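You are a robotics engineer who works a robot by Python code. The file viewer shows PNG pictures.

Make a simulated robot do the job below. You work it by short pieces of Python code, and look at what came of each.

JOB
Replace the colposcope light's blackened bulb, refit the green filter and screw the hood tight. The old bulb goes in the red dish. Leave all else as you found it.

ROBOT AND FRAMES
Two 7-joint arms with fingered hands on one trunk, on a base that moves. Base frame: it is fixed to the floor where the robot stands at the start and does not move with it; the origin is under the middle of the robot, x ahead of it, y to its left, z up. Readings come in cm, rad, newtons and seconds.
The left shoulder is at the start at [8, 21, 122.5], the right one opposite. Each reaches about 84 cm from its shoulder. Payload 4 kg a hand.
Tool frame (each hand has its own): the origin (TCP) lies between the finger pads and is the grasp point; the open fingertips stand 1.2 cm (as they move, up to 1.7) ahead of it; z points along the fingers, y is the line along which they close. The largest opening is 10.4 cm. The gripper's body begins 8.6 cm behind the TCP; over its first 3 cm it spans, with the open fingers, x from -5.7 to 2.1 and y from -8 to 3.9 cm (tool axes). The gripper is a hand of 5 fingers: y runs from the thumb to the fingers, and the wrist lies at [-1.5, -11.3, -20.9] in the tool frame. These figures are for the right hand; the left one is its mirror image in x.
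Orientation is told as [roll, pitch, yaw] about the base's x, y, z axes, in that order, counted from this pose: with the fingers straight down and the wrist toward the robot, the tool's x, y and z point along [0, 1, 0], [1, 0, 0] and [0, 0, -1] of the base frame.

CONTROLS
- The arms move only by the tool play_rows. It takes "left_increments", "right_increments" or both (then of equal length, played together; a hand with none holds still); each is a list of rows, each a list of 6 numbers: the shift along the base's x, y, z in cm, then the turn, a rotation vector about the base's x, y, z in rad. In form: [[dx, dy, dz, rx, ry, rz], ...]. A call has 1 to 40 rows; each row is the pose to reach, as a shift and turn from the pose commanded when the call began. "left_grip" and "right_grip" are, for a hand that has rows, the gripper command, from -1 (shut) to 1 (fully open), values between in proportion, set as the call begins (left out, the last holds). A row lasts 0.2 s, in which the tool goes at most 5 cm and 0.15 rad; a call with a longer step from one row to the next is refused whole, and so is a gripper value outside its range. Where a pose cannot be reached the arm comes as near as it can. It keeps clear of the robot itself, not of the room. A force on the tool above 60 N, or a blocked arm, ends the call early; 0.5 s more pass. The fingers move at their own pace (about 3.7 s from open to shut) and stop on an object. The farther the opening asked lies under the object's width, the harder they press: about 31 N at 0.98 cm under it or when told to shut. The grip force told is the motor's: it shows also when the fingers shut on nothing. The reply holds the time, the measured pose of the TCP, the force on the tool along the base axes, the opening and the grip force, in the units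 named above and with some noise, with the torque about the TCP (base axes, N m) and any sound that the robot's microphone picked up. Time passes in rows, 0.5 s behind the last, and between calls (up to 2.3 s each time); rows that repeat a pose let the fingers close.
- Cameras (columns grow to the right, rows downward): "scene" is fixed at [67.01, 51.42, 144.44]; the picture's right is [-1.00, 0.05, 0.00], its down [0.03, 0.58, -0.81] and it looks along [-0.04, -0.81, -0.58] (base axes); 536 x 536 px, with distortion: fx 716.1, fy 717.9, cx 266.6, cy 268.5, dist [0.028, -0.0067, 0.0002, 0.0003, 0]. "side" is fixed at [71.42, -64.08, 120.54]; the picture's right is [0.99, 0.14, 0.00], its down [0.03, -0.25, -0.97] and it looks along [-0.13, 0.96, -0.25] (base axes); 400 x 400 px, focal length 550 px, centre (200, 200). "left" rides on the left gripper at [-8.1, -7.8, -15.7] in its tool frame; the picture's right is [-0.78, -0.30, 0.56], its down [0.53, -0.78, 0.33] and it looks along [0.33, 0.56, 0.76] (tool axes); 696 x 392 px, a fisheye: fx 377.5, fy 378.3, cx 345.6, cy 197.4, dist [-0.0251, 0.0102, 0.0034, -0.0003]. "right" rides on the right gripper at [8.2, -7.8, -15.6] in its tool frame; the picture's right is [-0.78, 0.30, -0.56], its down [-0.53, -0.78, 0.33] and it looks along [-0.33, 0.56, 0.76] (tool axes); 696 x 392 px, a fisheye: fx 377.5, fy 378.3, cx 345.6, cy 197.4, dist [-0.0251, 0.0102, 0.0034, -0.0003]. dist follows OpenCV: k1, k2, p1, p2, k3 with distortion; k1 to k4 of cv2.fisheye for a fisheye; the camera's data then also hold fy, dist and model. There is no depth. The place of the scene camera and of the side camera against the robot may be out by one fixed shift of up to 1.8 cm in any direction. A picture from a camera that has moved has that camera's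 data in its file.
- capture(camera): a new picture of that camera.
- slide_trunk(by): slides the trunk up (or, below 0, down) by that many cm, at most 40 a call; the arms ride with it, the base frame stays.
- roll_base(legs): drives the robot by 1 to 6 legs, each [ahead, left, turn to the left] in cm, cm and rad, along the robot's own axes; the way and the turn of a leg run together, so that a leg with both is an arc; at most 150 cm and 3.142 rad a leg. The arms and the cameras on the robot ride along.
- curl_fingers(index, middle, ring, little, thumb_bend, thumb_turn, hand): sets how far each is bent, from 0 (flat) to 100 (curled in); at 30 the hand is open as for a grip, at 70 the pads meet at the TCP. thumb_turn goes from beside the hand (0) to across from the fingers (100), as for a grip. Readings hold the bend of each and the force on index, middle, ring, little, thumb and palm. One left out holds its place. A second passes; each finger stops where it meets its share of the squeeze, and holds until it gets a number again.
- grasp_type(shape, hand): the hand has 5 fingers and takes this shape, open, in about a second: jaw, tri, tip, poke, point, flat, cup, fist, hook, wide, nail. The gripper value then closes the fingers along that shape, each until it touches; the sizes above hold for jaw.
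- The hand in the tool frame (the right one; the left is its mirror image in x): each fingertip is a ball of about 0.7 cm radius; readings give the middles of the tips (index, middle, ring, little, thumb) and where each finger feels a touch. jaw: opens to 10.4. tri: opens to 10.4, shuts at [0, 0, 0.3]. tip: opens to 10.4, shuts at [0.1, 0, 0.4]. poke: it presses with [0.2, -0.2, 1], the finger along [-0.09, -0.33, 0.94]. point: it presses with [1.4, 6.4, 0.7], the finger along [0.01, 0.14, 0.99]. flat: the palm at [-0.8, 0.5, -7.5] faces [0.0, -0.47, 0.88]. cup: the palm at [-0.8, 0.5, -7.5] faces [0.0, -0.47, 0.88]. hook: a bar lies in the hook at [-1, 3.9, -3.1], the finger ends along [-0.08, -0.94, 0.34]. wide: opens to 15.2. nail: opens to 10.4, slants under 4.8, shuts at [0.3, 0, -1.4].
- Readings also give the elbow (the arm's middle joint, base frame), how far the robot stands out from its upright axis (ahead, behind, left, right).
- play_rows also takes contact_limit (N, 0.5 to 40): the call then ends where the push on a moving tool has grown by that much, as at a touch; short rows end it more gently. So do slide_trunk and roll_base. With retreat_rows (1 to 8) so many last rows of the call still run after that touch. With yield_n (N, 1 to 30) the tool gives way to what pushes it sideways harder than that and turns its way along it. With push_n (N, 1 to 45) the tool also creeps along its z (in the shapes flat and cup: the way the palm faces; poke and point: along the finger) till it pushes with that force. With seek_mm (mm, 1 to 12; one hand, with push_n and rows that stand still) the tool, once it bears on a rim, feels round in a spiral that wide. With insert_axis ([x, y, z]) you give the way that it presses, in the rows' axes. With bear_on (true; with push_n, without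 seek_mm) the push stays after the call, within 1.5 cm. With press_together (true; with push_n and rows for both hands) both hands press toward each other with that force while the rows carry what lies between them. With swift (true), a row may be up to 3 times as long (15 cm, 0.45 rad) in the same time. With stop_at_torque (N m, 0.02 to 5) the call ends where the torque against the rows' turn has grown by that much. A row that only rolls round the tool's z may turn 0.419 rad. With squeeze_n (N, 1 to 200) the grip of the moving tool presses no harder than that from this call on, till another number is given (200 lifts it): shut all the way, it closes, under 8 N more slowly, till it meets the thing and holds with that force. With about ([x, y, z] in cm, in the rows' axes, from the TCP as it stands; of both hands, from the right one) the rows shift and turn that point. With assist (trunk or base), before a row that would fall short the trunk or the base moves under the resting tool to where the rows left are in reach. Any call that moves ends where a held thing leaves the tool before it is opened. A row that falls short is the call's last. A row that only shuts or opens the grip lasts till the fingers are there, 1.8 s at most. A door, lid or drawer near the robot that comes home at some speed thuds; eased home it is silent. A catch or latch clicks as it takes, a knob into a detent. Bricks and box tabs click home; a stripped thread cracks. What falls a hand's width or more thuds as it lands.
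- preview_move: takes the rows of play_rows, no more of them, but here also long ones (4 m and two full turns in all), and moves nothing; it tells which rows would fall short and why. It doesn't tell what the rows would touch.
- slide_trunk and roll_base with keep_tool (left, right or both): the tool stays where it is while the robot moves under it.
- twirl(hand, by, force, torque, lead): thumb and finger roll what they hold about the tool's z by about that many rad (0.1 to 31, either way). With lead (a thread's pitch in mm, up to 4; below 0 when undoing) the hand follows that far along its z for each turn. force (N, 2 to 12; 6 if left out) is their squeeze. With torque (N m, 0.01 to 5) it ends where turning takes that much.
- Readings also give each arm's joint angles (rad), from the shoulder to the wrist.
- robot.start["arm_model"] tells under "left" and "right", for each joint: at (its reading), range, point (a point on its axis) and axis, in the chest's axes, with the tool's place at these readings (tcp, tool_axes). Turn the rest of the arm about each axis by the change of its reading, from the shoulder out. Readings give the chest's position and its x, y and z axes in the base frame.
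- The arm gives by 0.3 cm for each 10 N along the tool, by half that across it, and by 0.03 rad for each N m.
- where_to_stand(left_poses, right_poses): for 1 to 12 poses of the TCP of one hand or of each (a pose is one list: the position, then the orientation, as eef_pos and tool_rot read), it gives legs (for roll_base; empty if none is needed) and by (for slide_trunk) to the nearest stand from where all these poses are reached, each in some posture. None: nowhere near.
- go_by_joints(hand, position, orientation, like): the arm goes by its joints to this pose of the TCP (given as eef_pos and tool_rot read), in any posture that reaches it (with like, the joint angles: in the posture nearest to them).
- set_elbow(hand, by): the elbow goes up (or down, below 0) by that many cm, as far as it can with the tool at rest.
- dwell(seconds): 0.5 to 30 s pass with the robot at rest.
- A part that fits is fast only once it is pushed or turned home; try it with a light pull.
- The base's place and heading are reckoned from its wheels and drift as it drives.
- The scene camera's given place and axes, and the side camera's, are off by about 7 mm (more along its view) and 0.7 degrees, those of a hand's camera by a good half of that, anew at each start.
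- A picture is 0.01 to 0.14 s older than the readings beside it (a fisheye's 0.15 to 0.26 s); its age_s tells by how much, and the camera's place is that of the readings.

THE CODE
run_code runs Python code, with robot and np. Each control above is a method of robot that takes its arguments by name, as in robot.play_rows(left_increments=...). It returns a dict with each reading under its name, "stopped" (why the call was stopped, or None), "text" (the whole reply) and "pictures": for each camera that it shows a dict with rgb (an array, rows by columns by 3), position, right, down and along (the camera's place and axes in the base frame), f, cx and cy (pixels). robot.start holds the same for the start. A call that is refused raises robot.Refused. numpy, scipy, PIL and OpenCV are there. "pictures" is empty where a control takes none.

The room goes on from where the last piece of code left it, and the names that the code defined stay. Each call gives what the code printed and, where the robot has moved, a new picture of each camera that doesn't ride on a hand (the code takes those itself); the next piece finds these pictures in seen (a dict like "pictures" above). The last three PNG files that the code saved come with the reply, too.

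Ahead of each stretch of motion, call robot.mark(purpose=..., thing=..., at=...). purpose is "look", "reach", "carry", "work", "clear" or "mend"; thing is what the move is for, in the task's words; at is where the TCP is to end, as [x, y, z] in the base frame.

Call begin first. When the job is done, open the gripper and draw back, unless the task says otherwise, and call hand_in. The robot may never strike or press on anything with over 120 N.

Request:
begin()

```text
The code runs in /workdir/runs/start0.
time: 0.0
left_eef_pos: [56.88, 19.23, 112.36]
left_tool_rot: [0.0, 0.001, 0.001]
left_wrist_force: [0.0, 0.5, -0.7]
left_ft_torque: [-0.02, 0.02, -0.02]
left_opening: 10.36
left_grasp_force: 0.0
left_shape: jaw
left_bend: [30.0, 30.0, 30.0, 30.0, 30.0, 97.0]
left_finger forces: [0.1, 0.1, 0.0, 0.1, 0.1, 0.1]
left_fingertips: [[-0.66, 5.84, 0.33], [1.05, 5.93, 0.44], [2.76, 5.97, -0.04], [4.32, 5.71, -1.88], [0.03, -5.87, 0.19]]
left_joint angles: [0.017, 1.052, -0.035, 1.611, 0.028, -2.014, 0.03]
left_elbow: [33.24, 21.55, 105.87]
right_eef_pos: [53.6, -21.09, 110.06]
right_tool_rot: [-0.001, 0.002, 0.001]
right_wrist_force: [0.3, -0.9, -1.2]
right_ft_torque: [-0.03, -0.02, 0.01]
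right_opening: 10.4
right_grasp_force: 0.1
right_shape: jaw
right_bend: [30.0, 30.0, 30.0, 30.0, 30.0, 97.0]
right_finger forces: [0.1, 0.0, 0.0, 0.1, 0.0, 0.0]
right_fingertips: [[0.62, 5.76, 0.35], [-1.03, 5.85, 0.36], [-2.8, 5.92, 0.01], [-4.3, 5.7, -1.9], [-0.03, -5.94, 0.16]]
right_joint angles: [-0.346, 1.019, 0.503, 1.772, -0.408, -1.993, -0.393]
right_elbow: [30.65, -11.87, 105.17]
trunk travel left (down, up): [-60.0, 24.0]
robot x, y, heading: [0.43, -0.02, 0.001]
stands out: [64.5, 27.0, 27.6, 29.2]
chest position: [0.41, 0.07, 122.48]
chest axes: [[1.0, 0.0, -0.0031], [0.0, 1.0, -0.0002], [0.0031, 0.0002, 1.0]]
at 0 s; pictures: scene, side
```

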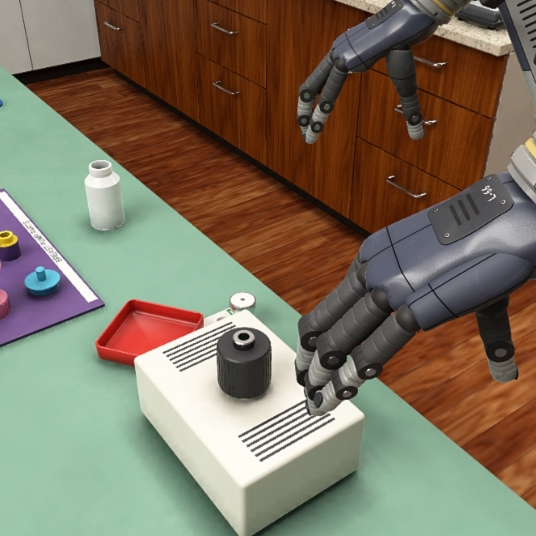

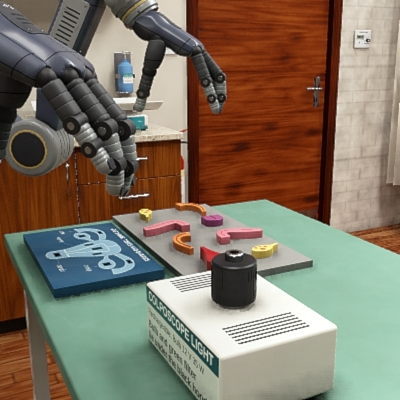

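```python
from PIL import Image
import cv2, json
print(robot.start.keys())
P={}
for c in ['scene','side','left','right']:
    r=robot.capture(camera=c)
    p=r['pictures'][c]; P[c]=p
    print(c,{k:v for k,v in p.items() if k!='rgb'})
def save(im,name,scale=1,box=None):
    I=Image.fromarray(np.asarray(im).astype(np.uint8))
    if box: I=I.crop(box)
    if scale!=1: I=I.resize((int(I.width*scale),int(I.height*scale)),Image.BICUBIC)
    I.save(name)
save(P['left']['rgb'],'l.png',1.6)
save(P['right']['rgb'],'r.png',1.6)
save(P['scene']['rgb'],'s.png',2)
print(robot.start['arm_model'])
```

```text
dict_keys(['stopped', 'text', 'time', 'left_eef_pos', 'left_tool_rot', 'left_wrist_force', 'left_ft_torque', 'left_opening', 'left_grasp_force', 'left_shape', 'left_bend', 'left_finger forces', 'left_fingertips', 'left_joint angles', 'left_elbow', 'right_eef_pos', 'right_tool_rot', 'right_wrist_force', 'right_ft_torque', 'right_opening', 'right_grasp_force', 'right_shape', 'right_bend', 'right_finger forces', 'right_fingertips', 'right_joint angles', 'right_elbow', 'trunk travel left (down, up)', 'robot x, y, heading', 'stands out', 'chest position', 'chest axes', 'pictures', 'arm_model'])
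scene {'position': array([ 67.01,  51.42, 144.44]), 'right': array([-0.9989,  0.046 ,  0.    ]), 'down': array([ 0.0267,  0.5788, -0.815 ]), 'along': array([-0.0375, -0.8142, -0.5794]), 'f': 716.1, 'cx': 266.6, 'cy': 268.5, 'fy': 717.9, 'dist': array([ 0.028 , -0.0067,  0.0002,  0.0003,  0.    ]), 'model': 'radial', 'age_s': 0.042}
side {'position': array([ 71.42, -64.08, 120.54]), 'right': array([0.9904, 0.1382, 0.    ]), 'down': array([ 0.0346, -0.2482, -0.9681]), 'along': array([-0.1337,  0.9588, -0.2506]), 'f': 549.5, 'cx': 200.0, 'cy': 200.0, 'age_s': 0.032}
left {'position': array([ 48.96,  10.9 , 128.08]), 'right': array([-0.2969, -0.776 , -0.5565]), 'down': array([-0.776 ,  0.5357, -0.333 ]), 'along': array([ 0.5564,  0.333 , -0.7612]), 'f': 377.5, 'cx': 345.6, 'cy': 197.4, 'fy': 378.3, 'dist': array([-0.0251,  0.0102,  0.0034, -0.0003]), 'model': 'fisheye', 'age_s': 0.189}
right {'position': array([ 45.75, -12.88, 125.69]), 'right': array([ 0.2956, -0.7769,  0.556 ]), 'down': array([-0.7783, -0.5333, -0.3314]), 'along': array([ 0.5539, -0.3348, -0.7623]), 'f': 377.5, 'cx': 345.6, 'cy': 197.4, 'fy': 378.3, 'dist': array([-0.0251,  0.0102,  0.0034, -0.0003]), 'model': 'fisheye', 'age_s': 0.162}
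{'left': {'at': [0.01763, 1.05208, -0.0356, 1.61094, 0.02723, -2.01463, 0.03054], 'range': [[-1.8675, 1.8675], [-1.15192, 2.16421], [-2.56563, 2.56563], [0.03491, 2.56563], [-2.86234, 2.86234], [-2.00713, 2.00713], [-3.00197, 3.00197]], 'point': [[7.59, 20.98, 7.04], [7.62, 20.98, 0.04], [15.45, 21.12, -4.4], [32.73, 21.49, -16.49], [35.35, 21.2, -7.05], [44.69, 20.63, 11.08], [48.93, 20.63, 5.51]], 'axis': [[-0.0031, -0.0002, 1.0], [0.0175, -0.9998, -0.0001], [-0.8699, -0.0153, 0.493], [0.0, -0.9995, -0.0311], [-0.458, 0.0277, -0.8885], [-0.0243, -0.9995, -0.0186], [-0.6059, -0.0001, 0.7956]], 'slides': [False, False, False, False, False, False, False], 'tcp': [56.14, 19.14, -9.78], 'tool_axes': [[0.0, 1.0, 0.0002], [1.0, 0.0, 0.0051], [0.0051, 0.0002, -1.0]]}, 'right': {'at': [-0.34523, 1.01892, 0.50213, 1.77081, -0.40858, -1.99404, -0.39183], 'range': [[-1.8675, 1.8675], [-1.15192, 2.16421], [-2.56563, 2.56563], [0.03491, 2.56563], [-2.86234, 2.86234], [-2.00713, 2.00713], [-3.00197, 3.00197]], 'point': [[7.59, -21.02, 7.03], [7.62, -21.02, 0.03], [14.84, -18.43, -4.67], [30.52, -11.78, -17.12], [32.76, -15.57, -8.36], [41.36, -22.69, 8.72], [45.6, -22.69, 3.15]], 'axis': [[0.0031, 0.0002, -1.0], [0.3385, -0.941, 0.0009], [0.8029, 0.2883, -0.5217], [0.0605, -0.9101, -0.4098], [0.4216, -0.3489, 0.837], [-0.304, -0.924, -0.232], [0.6058, 0.0004, -0.7956]], 'slides': [False, False, False, False, False, False, False], 'tcp': [52.81, -21.18, -12.15], 'tool_axes': [[0.0002, 1.0, 0.0007], [1.0, -0.0002, 0.005], [0.005, 0.0007, -1.0]]}}
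at 0 s; pictures: l.png, r.png, s.png
```

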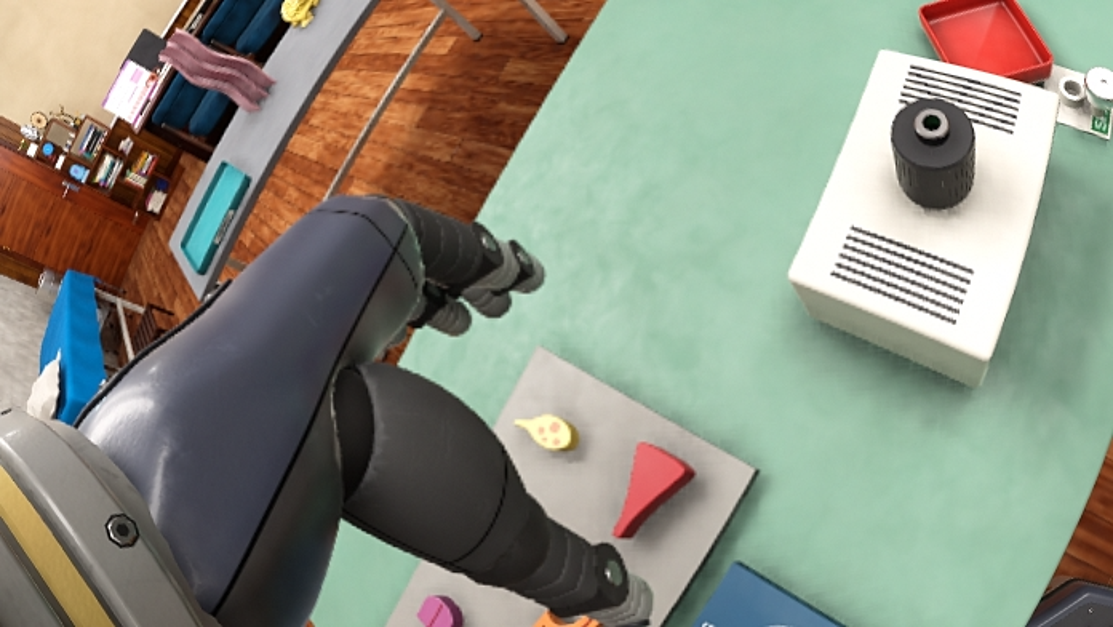

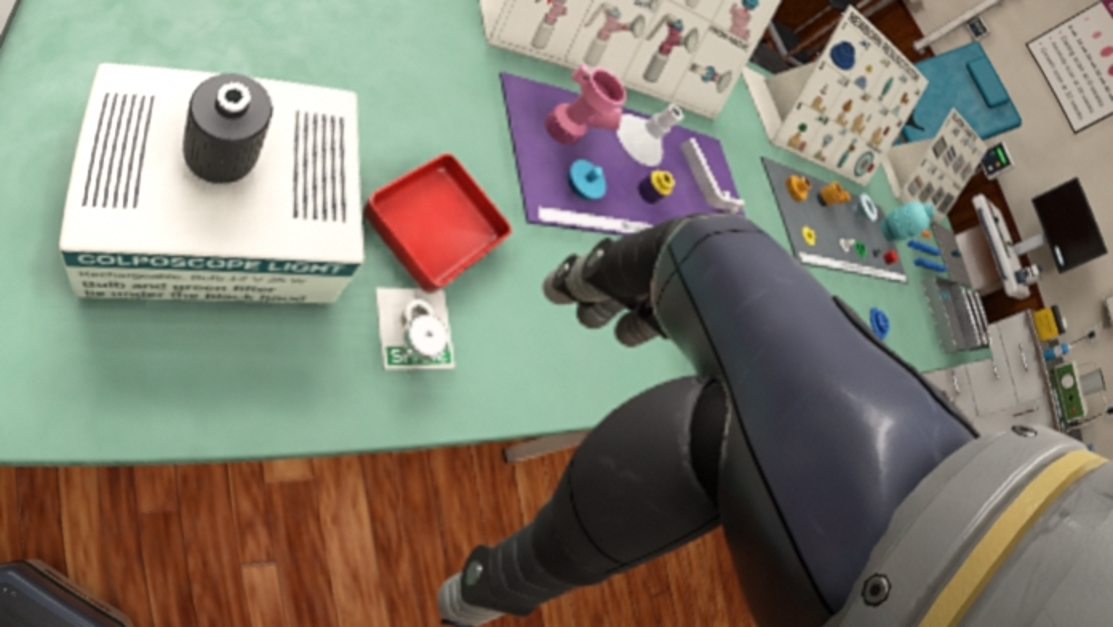

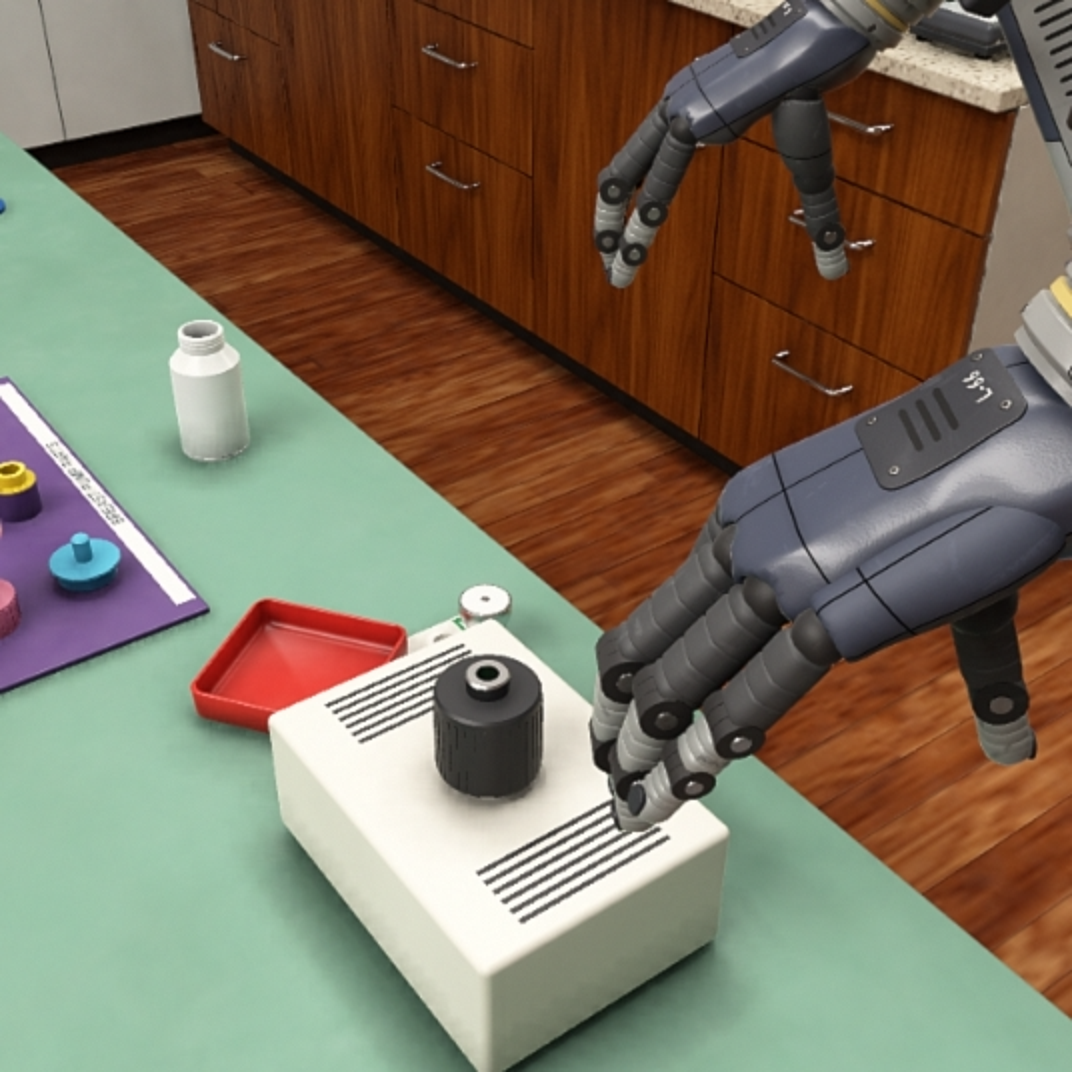

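```python
save(P['right']['rgb'],'r.png',6,(190,130,330,250))
save(P['left']['rgb'],'l.png',6,(540,0,696,150))
save(P['side']['rgb'],'s.png',5,(130,220,350,400))
```

```text
at 0 s; pictures: r.png, l.png, s.png
```

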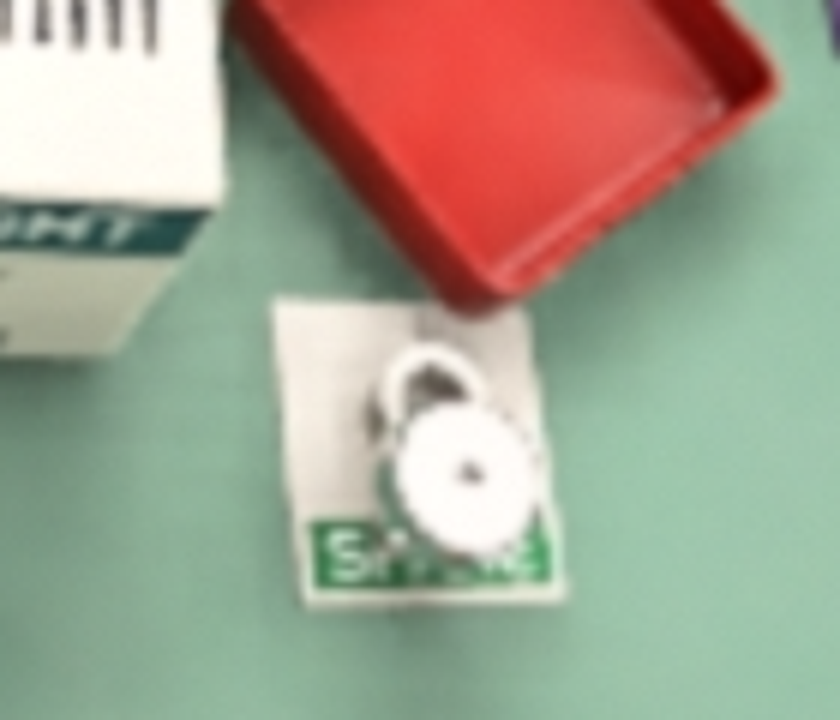

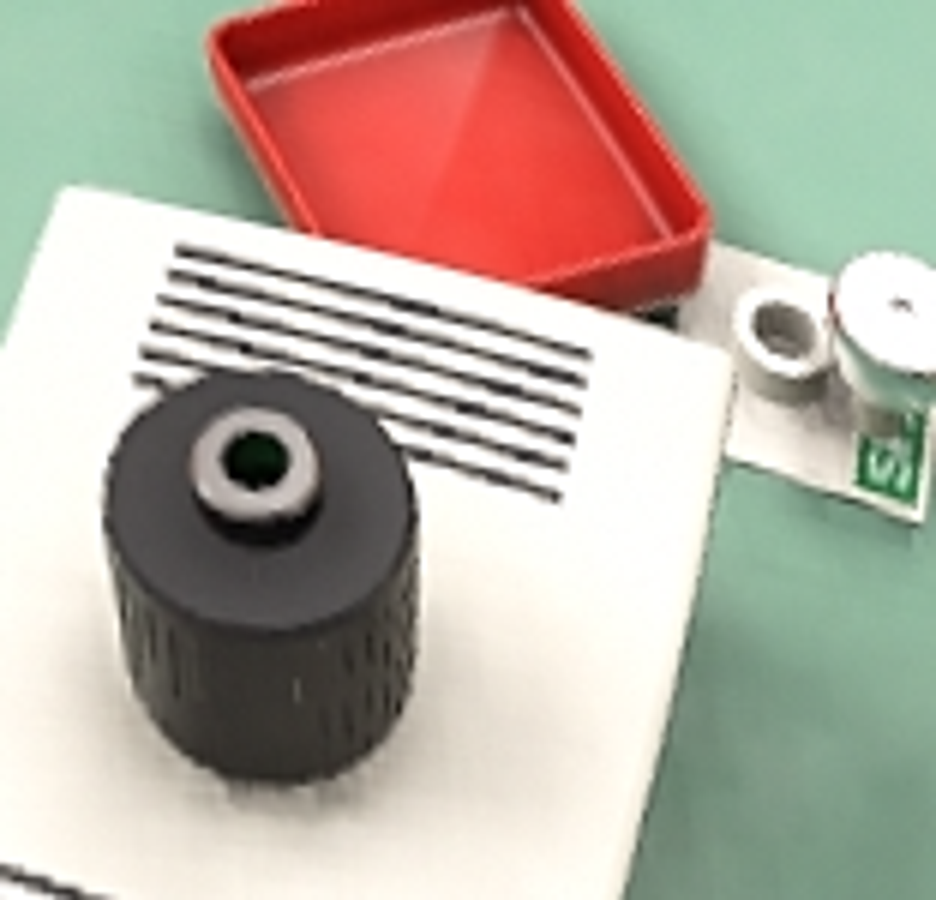

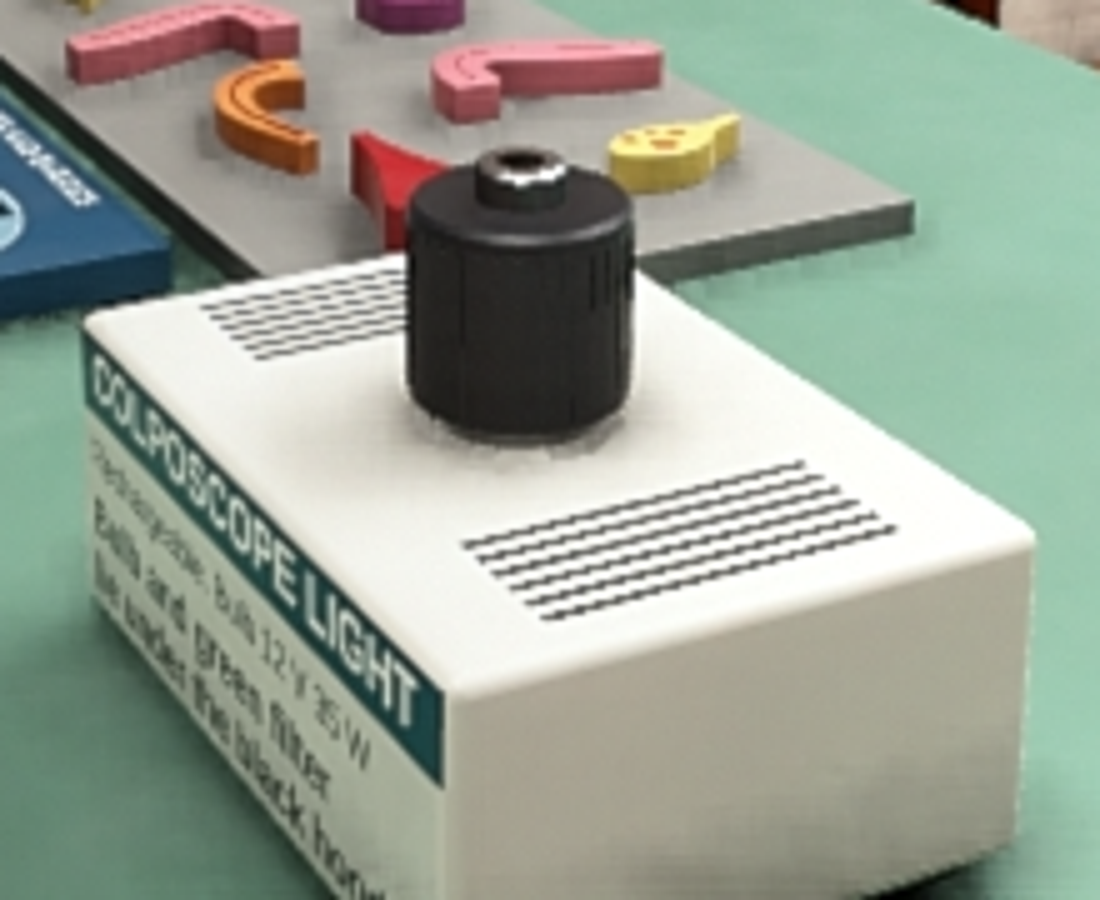

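```python
from scipy.spatial.transform import Rotation as Rot
from scipy.optimize import least_squares
def Kof(p): return np.array([[p['f'],0,p['cx']],[0,p.get('fy',p['f']),p['cy']],[0,0,1.]])
def Rof(p):
    R=np.array([p['right'],p['down'],p['along']],float)
    U,_,Vt=np.linalg.svd(R); return U@Vt
def ray(p,u,v):
    K=Kof(p); pt=np.array([[[u,v]]],float)
    m=p.get('model')
    if m=='fisheye': x=cv2.fisheye.undistortPoints(pt,K,np.array(p['dist'],float))[0,0]
    elif 'dist' in p: x=cv2.undistortPoints(pt,K,np.array(p['dist'],float))[0,0]
    else: x=np.array([(u-p['cx'])/p['f'],(v-p['cy'])/p['f']])
    d=Rof(p).T@np.array([x[0],x[1],1.]); return np.array(p['position'],float),d/np.linalg.norm(d)
def proj(p,X):
    X=np.atleast_2d(np.array(X,float)); c=(X-np.array(p['position']))@Rof(p).T
    x=c[:,0]/c[:,2]; y=c[:,1]/c[:,2]
    if p.get('model')=='fisheye':
        r=np.hypot(c[:,0],c[:,1]); th=np.arctan2(r,c[:,2]); k=p['dist']
        td=th*(1+k[0]*th**2+k[1]*th**4+k[2]*th**6+k[3]*th**8)
        x=td*c[:,0]/np.maximum(r,1e-9); y=td*c[:,1]/np.maximum(r,1e-9)
    elif 'dist' in p:
        k1,k2,p1,p2,k3=p['dist']; r2=x*x+y*y; s=1+k1*r2+k2*r2**2+k3*r2**3
        x,y=x*s+2*p1*x*y+p2*(r2+2*x*x), y*s+p1*(r2+2*y*y)+2*p2*x*y
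    return np.stack([p['f']*x+p['cx'],p.get('fy',p['f'])*y+p['cy']],1)
def tri(obs):
    A=np.zeros((3,3));b=np.zeros(3); rs=[ray(p,u,v) for p,u,v in obs]
    for o,d in rs:
        M=np.eye(3)-np.outer(d,d);A+=M;b+=M@o
    X=np.linalg.solve(A,b)
    return X.round(2),[round(float(np.linalg.norm(np.cross(X-o,d))),2) for o,d in rs]
def onz(p,u,v,z):
    o,d=ray(p,u,v); return (o+d*(z-o[2])/d[2])
P0=dict(P)
L,Rr,S,D=P0['left'],P0['right'],P0['scene'],P0['side']
print('hood hole',tri([(L,540+256/6-.5,461/6-.5),(Rr,233.5/1.6-.5,96.5/1.6-.5),(S,487/2-.5,673/2-.5),(D,130+520/5-.5,220+160/5-.5)]))
print('hood hole LR',tri([(L,540+256/6-.5,461/6-.5),(Rr,233.5/1.6-.5,96.5/1.6-.5)]))
print('spare',tri([(L,540+902/6-.5,304/6-.5),(Rr,190+469/6-.5,130+473/6-.5),(S,486/2-.5,599/2-.5)]))
# box corners top
print('front right',tri([(L,540+735/6-.5,350/6-.5),(Rr,190+225/6-.5,130+203/6-.5),(S,494/2-.5,620/2-.5),(D,130+448/5-.5,220+690/5-.5)]))
print('back right',tri([(L,540+64/6-.5,186/6-.5),(Rr,357/1.6-.5,92/1.6-.5),(S,270/2-.5,718/2-.5),(D,130+1035/5-.5,220+532/5-.5)]))
print('front left',tri([(L,990/1.6-.5,360/1.6-.5),(Rr,60/1.6-.5,249/1.6-.5),(S,729/2-.5,828/2-.5),(D,130+84/5-.5,220+318/5-.5)]))
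print('back left',tri([(L,789/1.6-.5,276/1.6-.5),(Rr,100/1.6-.5,64/1.6-.5),(S,486/2-.5,974/2-.5)]))
print('front left bottom',tri([(L,979/1.6-.5,387/1.6-.5),(Rr,76/1.6-.5,298/1.6-.5),(S,717/2-.5,937/2-.5)]))
print('dish near',tri([(L,540+706/6-.5,222/6-.5),(Rr,190+488/6-.5,130+295/6-.5),(S,404/2-.5,627/2-.5)]))
print('dish far',tri([(L,540+210/6-.5,35/6-.5),(Rr,449/1.6-.5,154/1.6-.5),(S,193/2-.5,689/2-.5)]))
print('card',tri([(L,540+922/6-.5,522/6-.5),(Rr,190+305/6-.5,130+603/6-.5)]))
```

```text
hood hole (array([66.63, -2.18, 98.09]), [0.32, 0.72, 0.27, 0.2])
hood hole LR (array([66.15, -2.14, 98.41]), [0.48, 0.48])
spare (array([ 66.4 , -21.26,  88.07]), [0.6, 0.79, 0.36])
front right (array([ 66.28, -14.59,  91.48]), [0.59, 0.78, 0.13, 0.27])
back right (array([78.49, -6.61, 91.51]), [0.49, 0.91, 0.21, 0.31])
front left (array([54.99,  2.24, 91.61]), [0.32, 0.36, 0.11, 0.07])
back left (array([67.12, 10.21, 91.37]), [0.45, 0.55, 0.17])
front left bottom (array([55.07,  2.31, 83.74]), [0.55, 0.48, 0.22])
dish near (array([ 71.49, -20.43,  86.38]), [0.71, 1.19, 0.59])
dish far (array([ 84.41, -15.78,  85.69]), [0.66, 1.1, 0.52])
card (array([ 63.32, -19.73,  85.2 ]), [0.52, 0.52])
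at 0 s; pictures: none, as the robot has not moved
```

```python
def grab(c,n=4):
    ps=[robot.capture(camera=c) for i in range(n)]
    p=dict(ps[-1]['pictures'][c]); p['rgb']=np.mean([q['pictures'][c]['rgb'].astype(float) for q in ps],0)
    for k in ['position','right','down','along']: p[k]=np.mean([q['pictures'][c][k] for q in ps],0)
    p['cam']=c
    return p
r=robot.capture(camera='right'); print(r.keys()); print(r['text'])
P0={c:grab(c) for c in ['scene','side','left','right']}
def rect(p,c,yaw,z,w,h,res=40):
    # image x -> along box right (to the robot's right), image y -> toward robot
    ex=np.array([np.sin(yaw),-np.cos(yaw),0]); ey=-np.array([np.cos(yaw),np.sin(yaw),0])
    a,b=np.meshgrid((np.arange(int(w*res))+.5)/res-w/2,(np.arange(int(h*res))+.5)/res-h/2)
    X=np.array([c[0],c[1],z])+a[...,None]*ex+b[...,None]*ey
    uv=proj(p,X.reshape(-1,3)).reshape(a.shape+(2,)).astype(np.float32)
    return cv2.remap(p['rgb'].astype(np.float32),uv[...,0],uv[...,1],cv2.INTER_CUBIC).clip(0,255)
yawb=np.radians(33.7)
ims=[rect(P0[c],(66.7,-2.2),yawb,91.5,24,18,25) for c in ['scene','side','left','right']]
save(np.vstack([np.hstack(ims[:2]),np.hstack(ims[2:])]),'rect.png')
for uv in [(0,463),(300,455),(590,430)]: print(onz(Rr,uv[0]/1.6,uv[1]/1.6,83.6))
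for uv in [(0,135),(560,600),(1070,1015)]: print(onz(S,uv[0]/2,uv[1]/2,83.6))
```

```text
dict_keys(['stopped', 'text', 'taken', 'pictures'])
taken
[42.23641707  0.90011927 83.6       ]
[ 54.32029445 -17.23378287  83.6       ]
[ 68.27750176 -38.69097634  83.6       ]
[ 123.12960445 -119.92136631   83.6       ]
[ 61.56896099 -26.50475313  83.6       ]
[38.30837725  8.00779155 83.6       ]
at 0 s; pictures: rect.png
```

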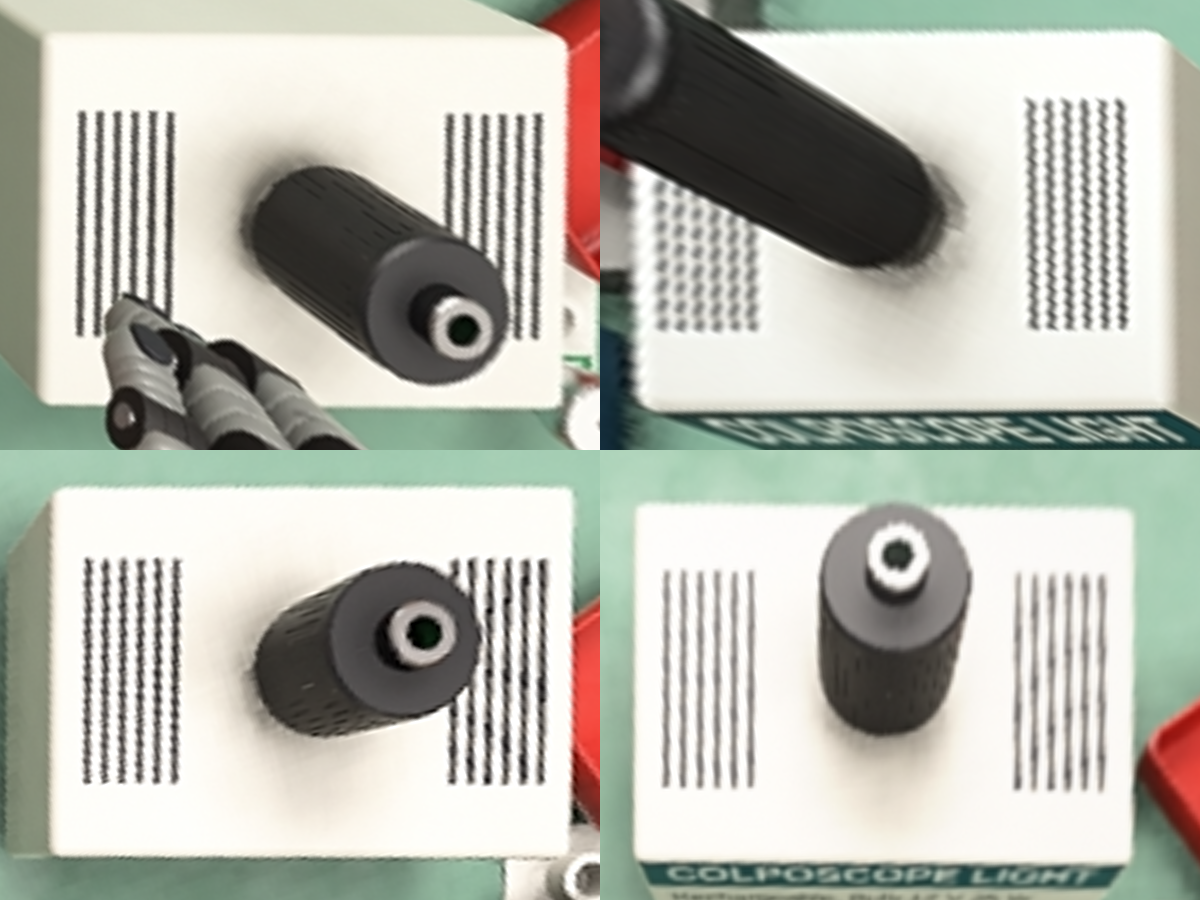

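```python
R0=np.array([[0,1,0],[1,0,0],[0,0,-1.]]).T
def Rtool(rpy): return Rot.from_euler('xyz',rpy).as_matrix()@R0
def rpy_of(R): return Rot.from_matrix(R@R0.T).as_euler('xyz')
st=robot.start
def tips(st,h): return np.array(st[h+'_eef_pos'])+np.array(st[h+'_fingertips'])@Rtool(st[h+'_tool_rot']).T
def view(p,box,sc,pts=(),curves=(),balls=(),gamma=1):
    im=(255*(p['rgb'].astype(float)/255)**gamma).astype(np.uint8)
    I=Image.fromarray(im).crop(box); I=np.array(I.resize((int(I.width*sc),int(I.height*sc)),Image.BICUBIC))
    f=lambda uv:((uv+.5-np.array(box[:2]))*sc-.5)
    for X in pts:
        q=f(proj(p,X)[0]); cv2.drawMarker(I,tuple(int(round(a)) for a in q),(255,0,255),cv2.MARKER_CROSS,8,1)
    for C in curves:
        q=f(proj(p,C)); cv2.polylines(I,[np.round(q*16).astype(np.int32)],False,(255,60,0),1,cv2.LINE_AA,4)
    for X,rad in balls:
        d=np.array(X)-p['position']; d/=np.linalg.norm(d); a=np.cross(d,[0,0,1]);a/=np.linalg.norm(a);b=np.cross(d,a)
        t=np.linspace(0,2*np.pi,40)[:,None]; q=f(proj(p,X+rad*(a*np.cos(t)+b*np.sin(t))))
        cv2.polylines(I,[np.round(q*16).astype(np.int32)],False,(255,255,0),1,cv2.LINE_AA,4)
    return I
B=[(x,.7) for h in ['left','right'] for x in tips(st,h)]
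save(np.hstack([view(P0['scene'],(280,60,440,160),4,balls=B),view(P0['side'],(90,60,240,210),400/150,balls=B)]),'a.png')
save(view(P0['scene'],(280,310,536,430),4,balls=B),'b.png')
save(np.hstack([view(P0['left'],(250,130,430,392),3.4,balls=B[:5]),view(P0['right'],(250,130,430,392),3.4,balls=B[5:])]),'c.png')
```

```text
at 0 s; pictures: a.png, b.png, c.png
```

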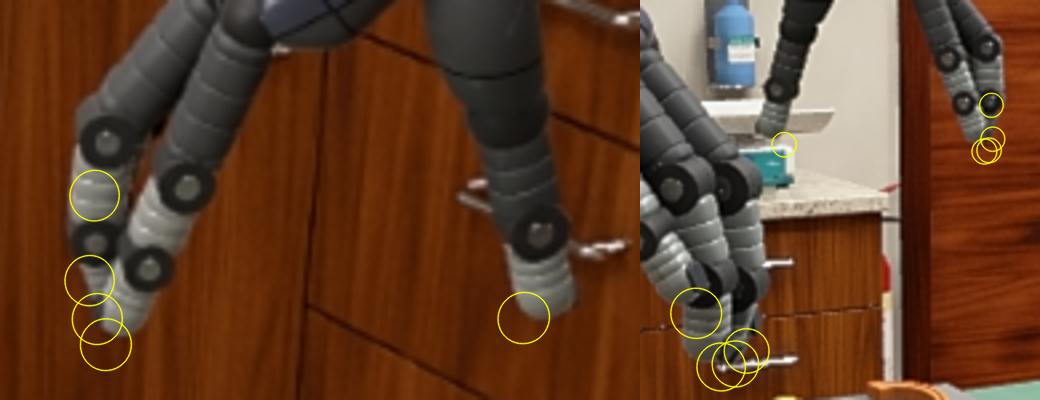

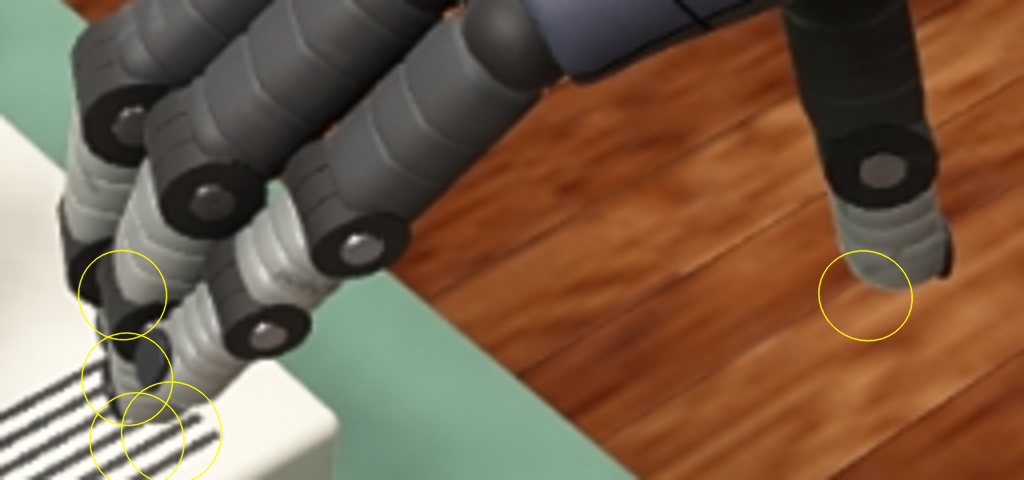

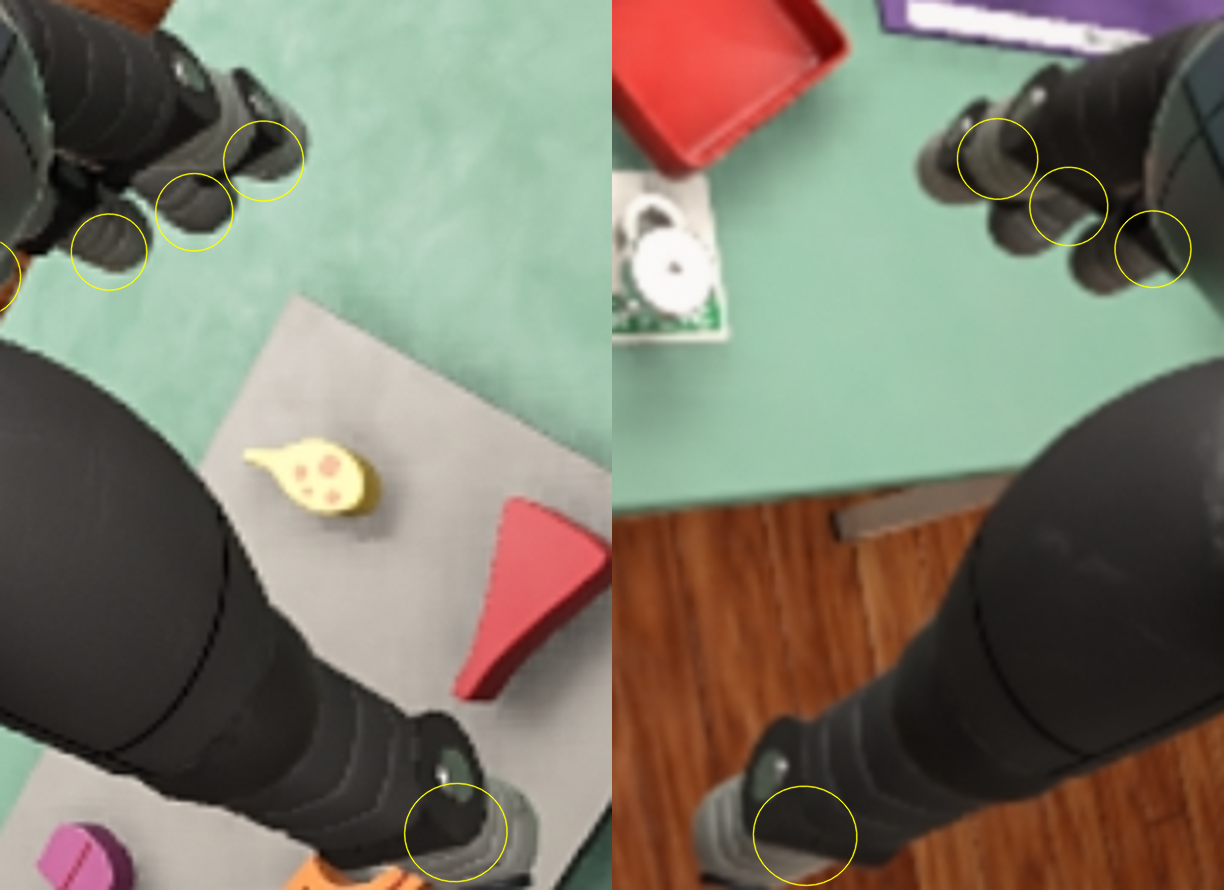

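```python
from scipy.special import erf
def boxax(yaw): return np.array([np.sin(yaw),-np.cos(yaw),0]),-np.array([np.cos(yaw),np.sin(yaw),0])
def fit_vent(p,c,yaw,z,side,off=(0,0),maskf=None,verbose=False):
    # fits one group of six slots in the raw picture; returns four corner pixels
    ex,ey=boxax(yaw); C=np.array([c[0],c[1],z])+(side*7.3+off[0])*ex+off[1]*ey
    loc=np.array([[-1.75,-4.5],[1.75,-4.5],[1.75,4.5],[-1.75,4.5]])
    sc=off[2] if len(off)>2 else 1
    uv0=proj(p,C+sc*loc[:,:1]*ex+sc*loc[:,1:]*ey)
    big=proj(p,C+(loc[:,:1]*1.3)*ex+(loc[:,1:]*1.2)*ey)
    H,W=p['rgb'].shape[:2]; m=np.zeros((H,W),np.uint8); cv2.fillConvexPoly(m,np.round(big).astype(np.int32),1)
    vv,uu=np.nonzero(m); g=p['rgb'].astype(float).mean(2)[vv,uu]
    def und(uv):
        uv=np.array(uv,float).reshape(-1,1,2)
        if p.get('model')=='fisheye': return cv2.fisheye.undistortPoints(uv,Kof(p),np.array(p['dist'],float))[:,0]
        return cv2.undistortPoints(uv,Kof(p),np.array(p.get('dist',np.zeros(5)),float))[:,0]
    n=und(np.stack([uu,vv],1)); n0=und(uv0)
    def ab(x):
        s=n0+x[:8].reshape(4,2)/p['f']; A=[];b=[]
        for (u,v),(a_,b_) in zip(s,loc):
            A+= [[u,v,1,0,0,0,-a_*u,-a_*v],[0,0,0,u,v,1,-b_*u,-b_*v]]; b+=[a_,b_]
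        h=np.append(np.linalg.solve(A,b),1).reshape(3,3); q=np.c_[n,np.ones(len(n))]@h.T; return q[:,0]/q[:,2],q[:,1]/q[:,2]
    x=np.r_[np.zeros(8),np.percentile(g,85),170,.08,.1]
    a,b=ab(x); w=np.ones(len(a)) if maskf is None else maskf(a,b).astype(float)
    def res(x):
        a,b=ab(x); sa,sb=abs(x[10])*1.414,abs(x[11])*1.414
        fa=sum(.5*(erf((a-k+.13)/sa)-erf((a-k-.13)/sa)) for k in np.arange(6)*.7-1.75)
        fb=.5*(erf((b+4.5)/sb)-erf((b-4.5)/sb))
        return np.r_[w*(x[8]-x[9]*fa*fb-g),x[:8]*2]
    s=least_squares(res,x,loss='soft_l1',f_scale=15,x_scale=np.r_[np.ones(8),20,20,.03,.03])
    nn=n0+s.x[:8].reshape(4,2)/p['f']
    uv=proj(p,np.array(p['position'])+np.c_[nn,np.ones(4)]@Rof(p))
    if verbose: print(p['cam'],side,s.x.round(2),np.sqrt(np.mean(s.fun**2)).round(1))
    return uv
c0=(66.7,-2.2)
def off_(cx,cy,side,sc=1): return ((cx-300)/25-side*7.3,(cy-225)/25,sc)
V={}
V['scene',-1]=fit_vent(P0['scene'],c0,yawb,91.5,-1,off_(125.5,224,-1,1.01),lambda a,b:(b<2.3)|(a<-1.0),True)
V['scene',1]=fit_vent(P0['scene'],c0,yawb,91.5,1,off_(493,227,1,1.01),lambda a,b:(b<0)|(a>.9),True)
V['side',1]=fit_vent(P0['side'],c0,yawb,91.5,1,off_(477,214,1,1.02),None,True)
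V['left',-1]=fit_vent(P0['left'],c0,yawb,91.5,-1,off_(131.5,221,-1),None,True)
V['left',1]=fit_vent(P0['left'],c0,yawb,91.5,1,off_(497,221,1),lambda a,b:(b>1.5)|(a>-.6),True)
V['right',-1]=fit_vent(P0['right'],c0,yawb,91.5,-1,off_(108.5,229,-1,.96),None,True)
V['right',1]=fit_vent(P0['right'],c0,yawb,91.5,1,off_(460,232,1,.96),None,True)
for k in V: print(k,V[k].round(1).tolist())
save(np.hstack([view(P0['scene'],(0,150,130,330),5),view(P0['right'],(300,30,480,160),900/130)]),'a.png')
save(np.hstack([view(P0['side'],(0,190,320,310),4)]),'b.png')
save(np.hstack([view(P0['left'],(240,200,560,392),4)]),'c.png')
```

```text
scene -1 [ 4.0000e-02 -5.4000e-01  2.7000e-01 -5.6000e-01  4.7000e-01  4.0000e-01
  4.0000e-02  5.7000e-01  2.4937e+02  1.8528e+02  7.0000e-02  6.0000e-02] 9.0
scene 1 [ 6.0000e-02 -4.2000e-01  3.0000e-02 -3.2000e-01  5.0000e-02  5.5000e-01
  8.0000e-02  4.8000e-01  2.4921e+02  1.8761e+02  8.0000e-02  6.0000e-02] 8.9
side 1 [-5.1000e-01 -1.0000e-01 -5.9000e-01 -1.2000e-01  1.6000e-01  2.9000e-01
 -4.0000e-02  3.3000e-01  2.4550e+02  1.3794e+02  4.0000e-02  5.0000e-02] 9.9
left -1 [ 5.6000e-01 -1.6000e-01  4.1000e-01 -3.1000e-01 -3.1000e-01  3.6000e-01
 -2.7000e-01  2.7000e-01  2.5338e+02  1.8203e+02  7.0000e-02  6.0000e-02] 15.2
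left 1 [ 5.9000e-01 -6.3000e-01  8.9000e-01 -8.7000e-01  5.1000e-01 -3.0000e-02
  3.0000e-01  2.5000e-01  2.5397e+02  1.9859e+02  7.0000e-02  5.0000e-02] 17.1
right -1 [ 2.2000e-01  4.2000e-01  4.6000e-01  5.5000e-01  1.8000e-01  4.6000e-01
 -2.9000e-01  4.3000e-01  2.5226e+02  1.1277e+02  6.0000e-02  9.0000e-02] 6.8
right 1 [ 2.3000e-01  7.1000e-01  1.1000e-01  4.4000e-01 -2.3000e-01  2.0000e-01
 -1.8000e-01  2.4000e-01  2.4948e+02  1.2079e+02  8.0000e-02  1.2000e-01] 9.8
('scene', -1) [[259.4, 460.4], [238.0, 436.6], [311.8, 396.6], [334.1, 417.8]]
('scene', 1) [[179.2, 370.6], [162.7, 352.6], [231.6, 321.9], [249.3, 338.0]]
('side', 1) [[290.4, 312.3], [308.7, 325.1], [238.1, 343.4], [222.0, 328.9]]
('left', -1) [[519.6, 170.3], [531.6, 141.8], [608.2, 169.9], [597.1, 201.3]]
('left', 1) [[561.5, 62.4], [568.7, 41.1], [638.1, 58.9], [633.0, 82.4]]
('right', -1) [[66.7, 58.0], [95.2, 59.9], [83.7, 129.7], [52.1, 128.6]]
('right', 1) [[185.7, 69.7], [213.1, 73.0], [214.8, 138.1], [184.3, 136.0]]
at 0 s; pictures: a.png, b.png, c.png
```

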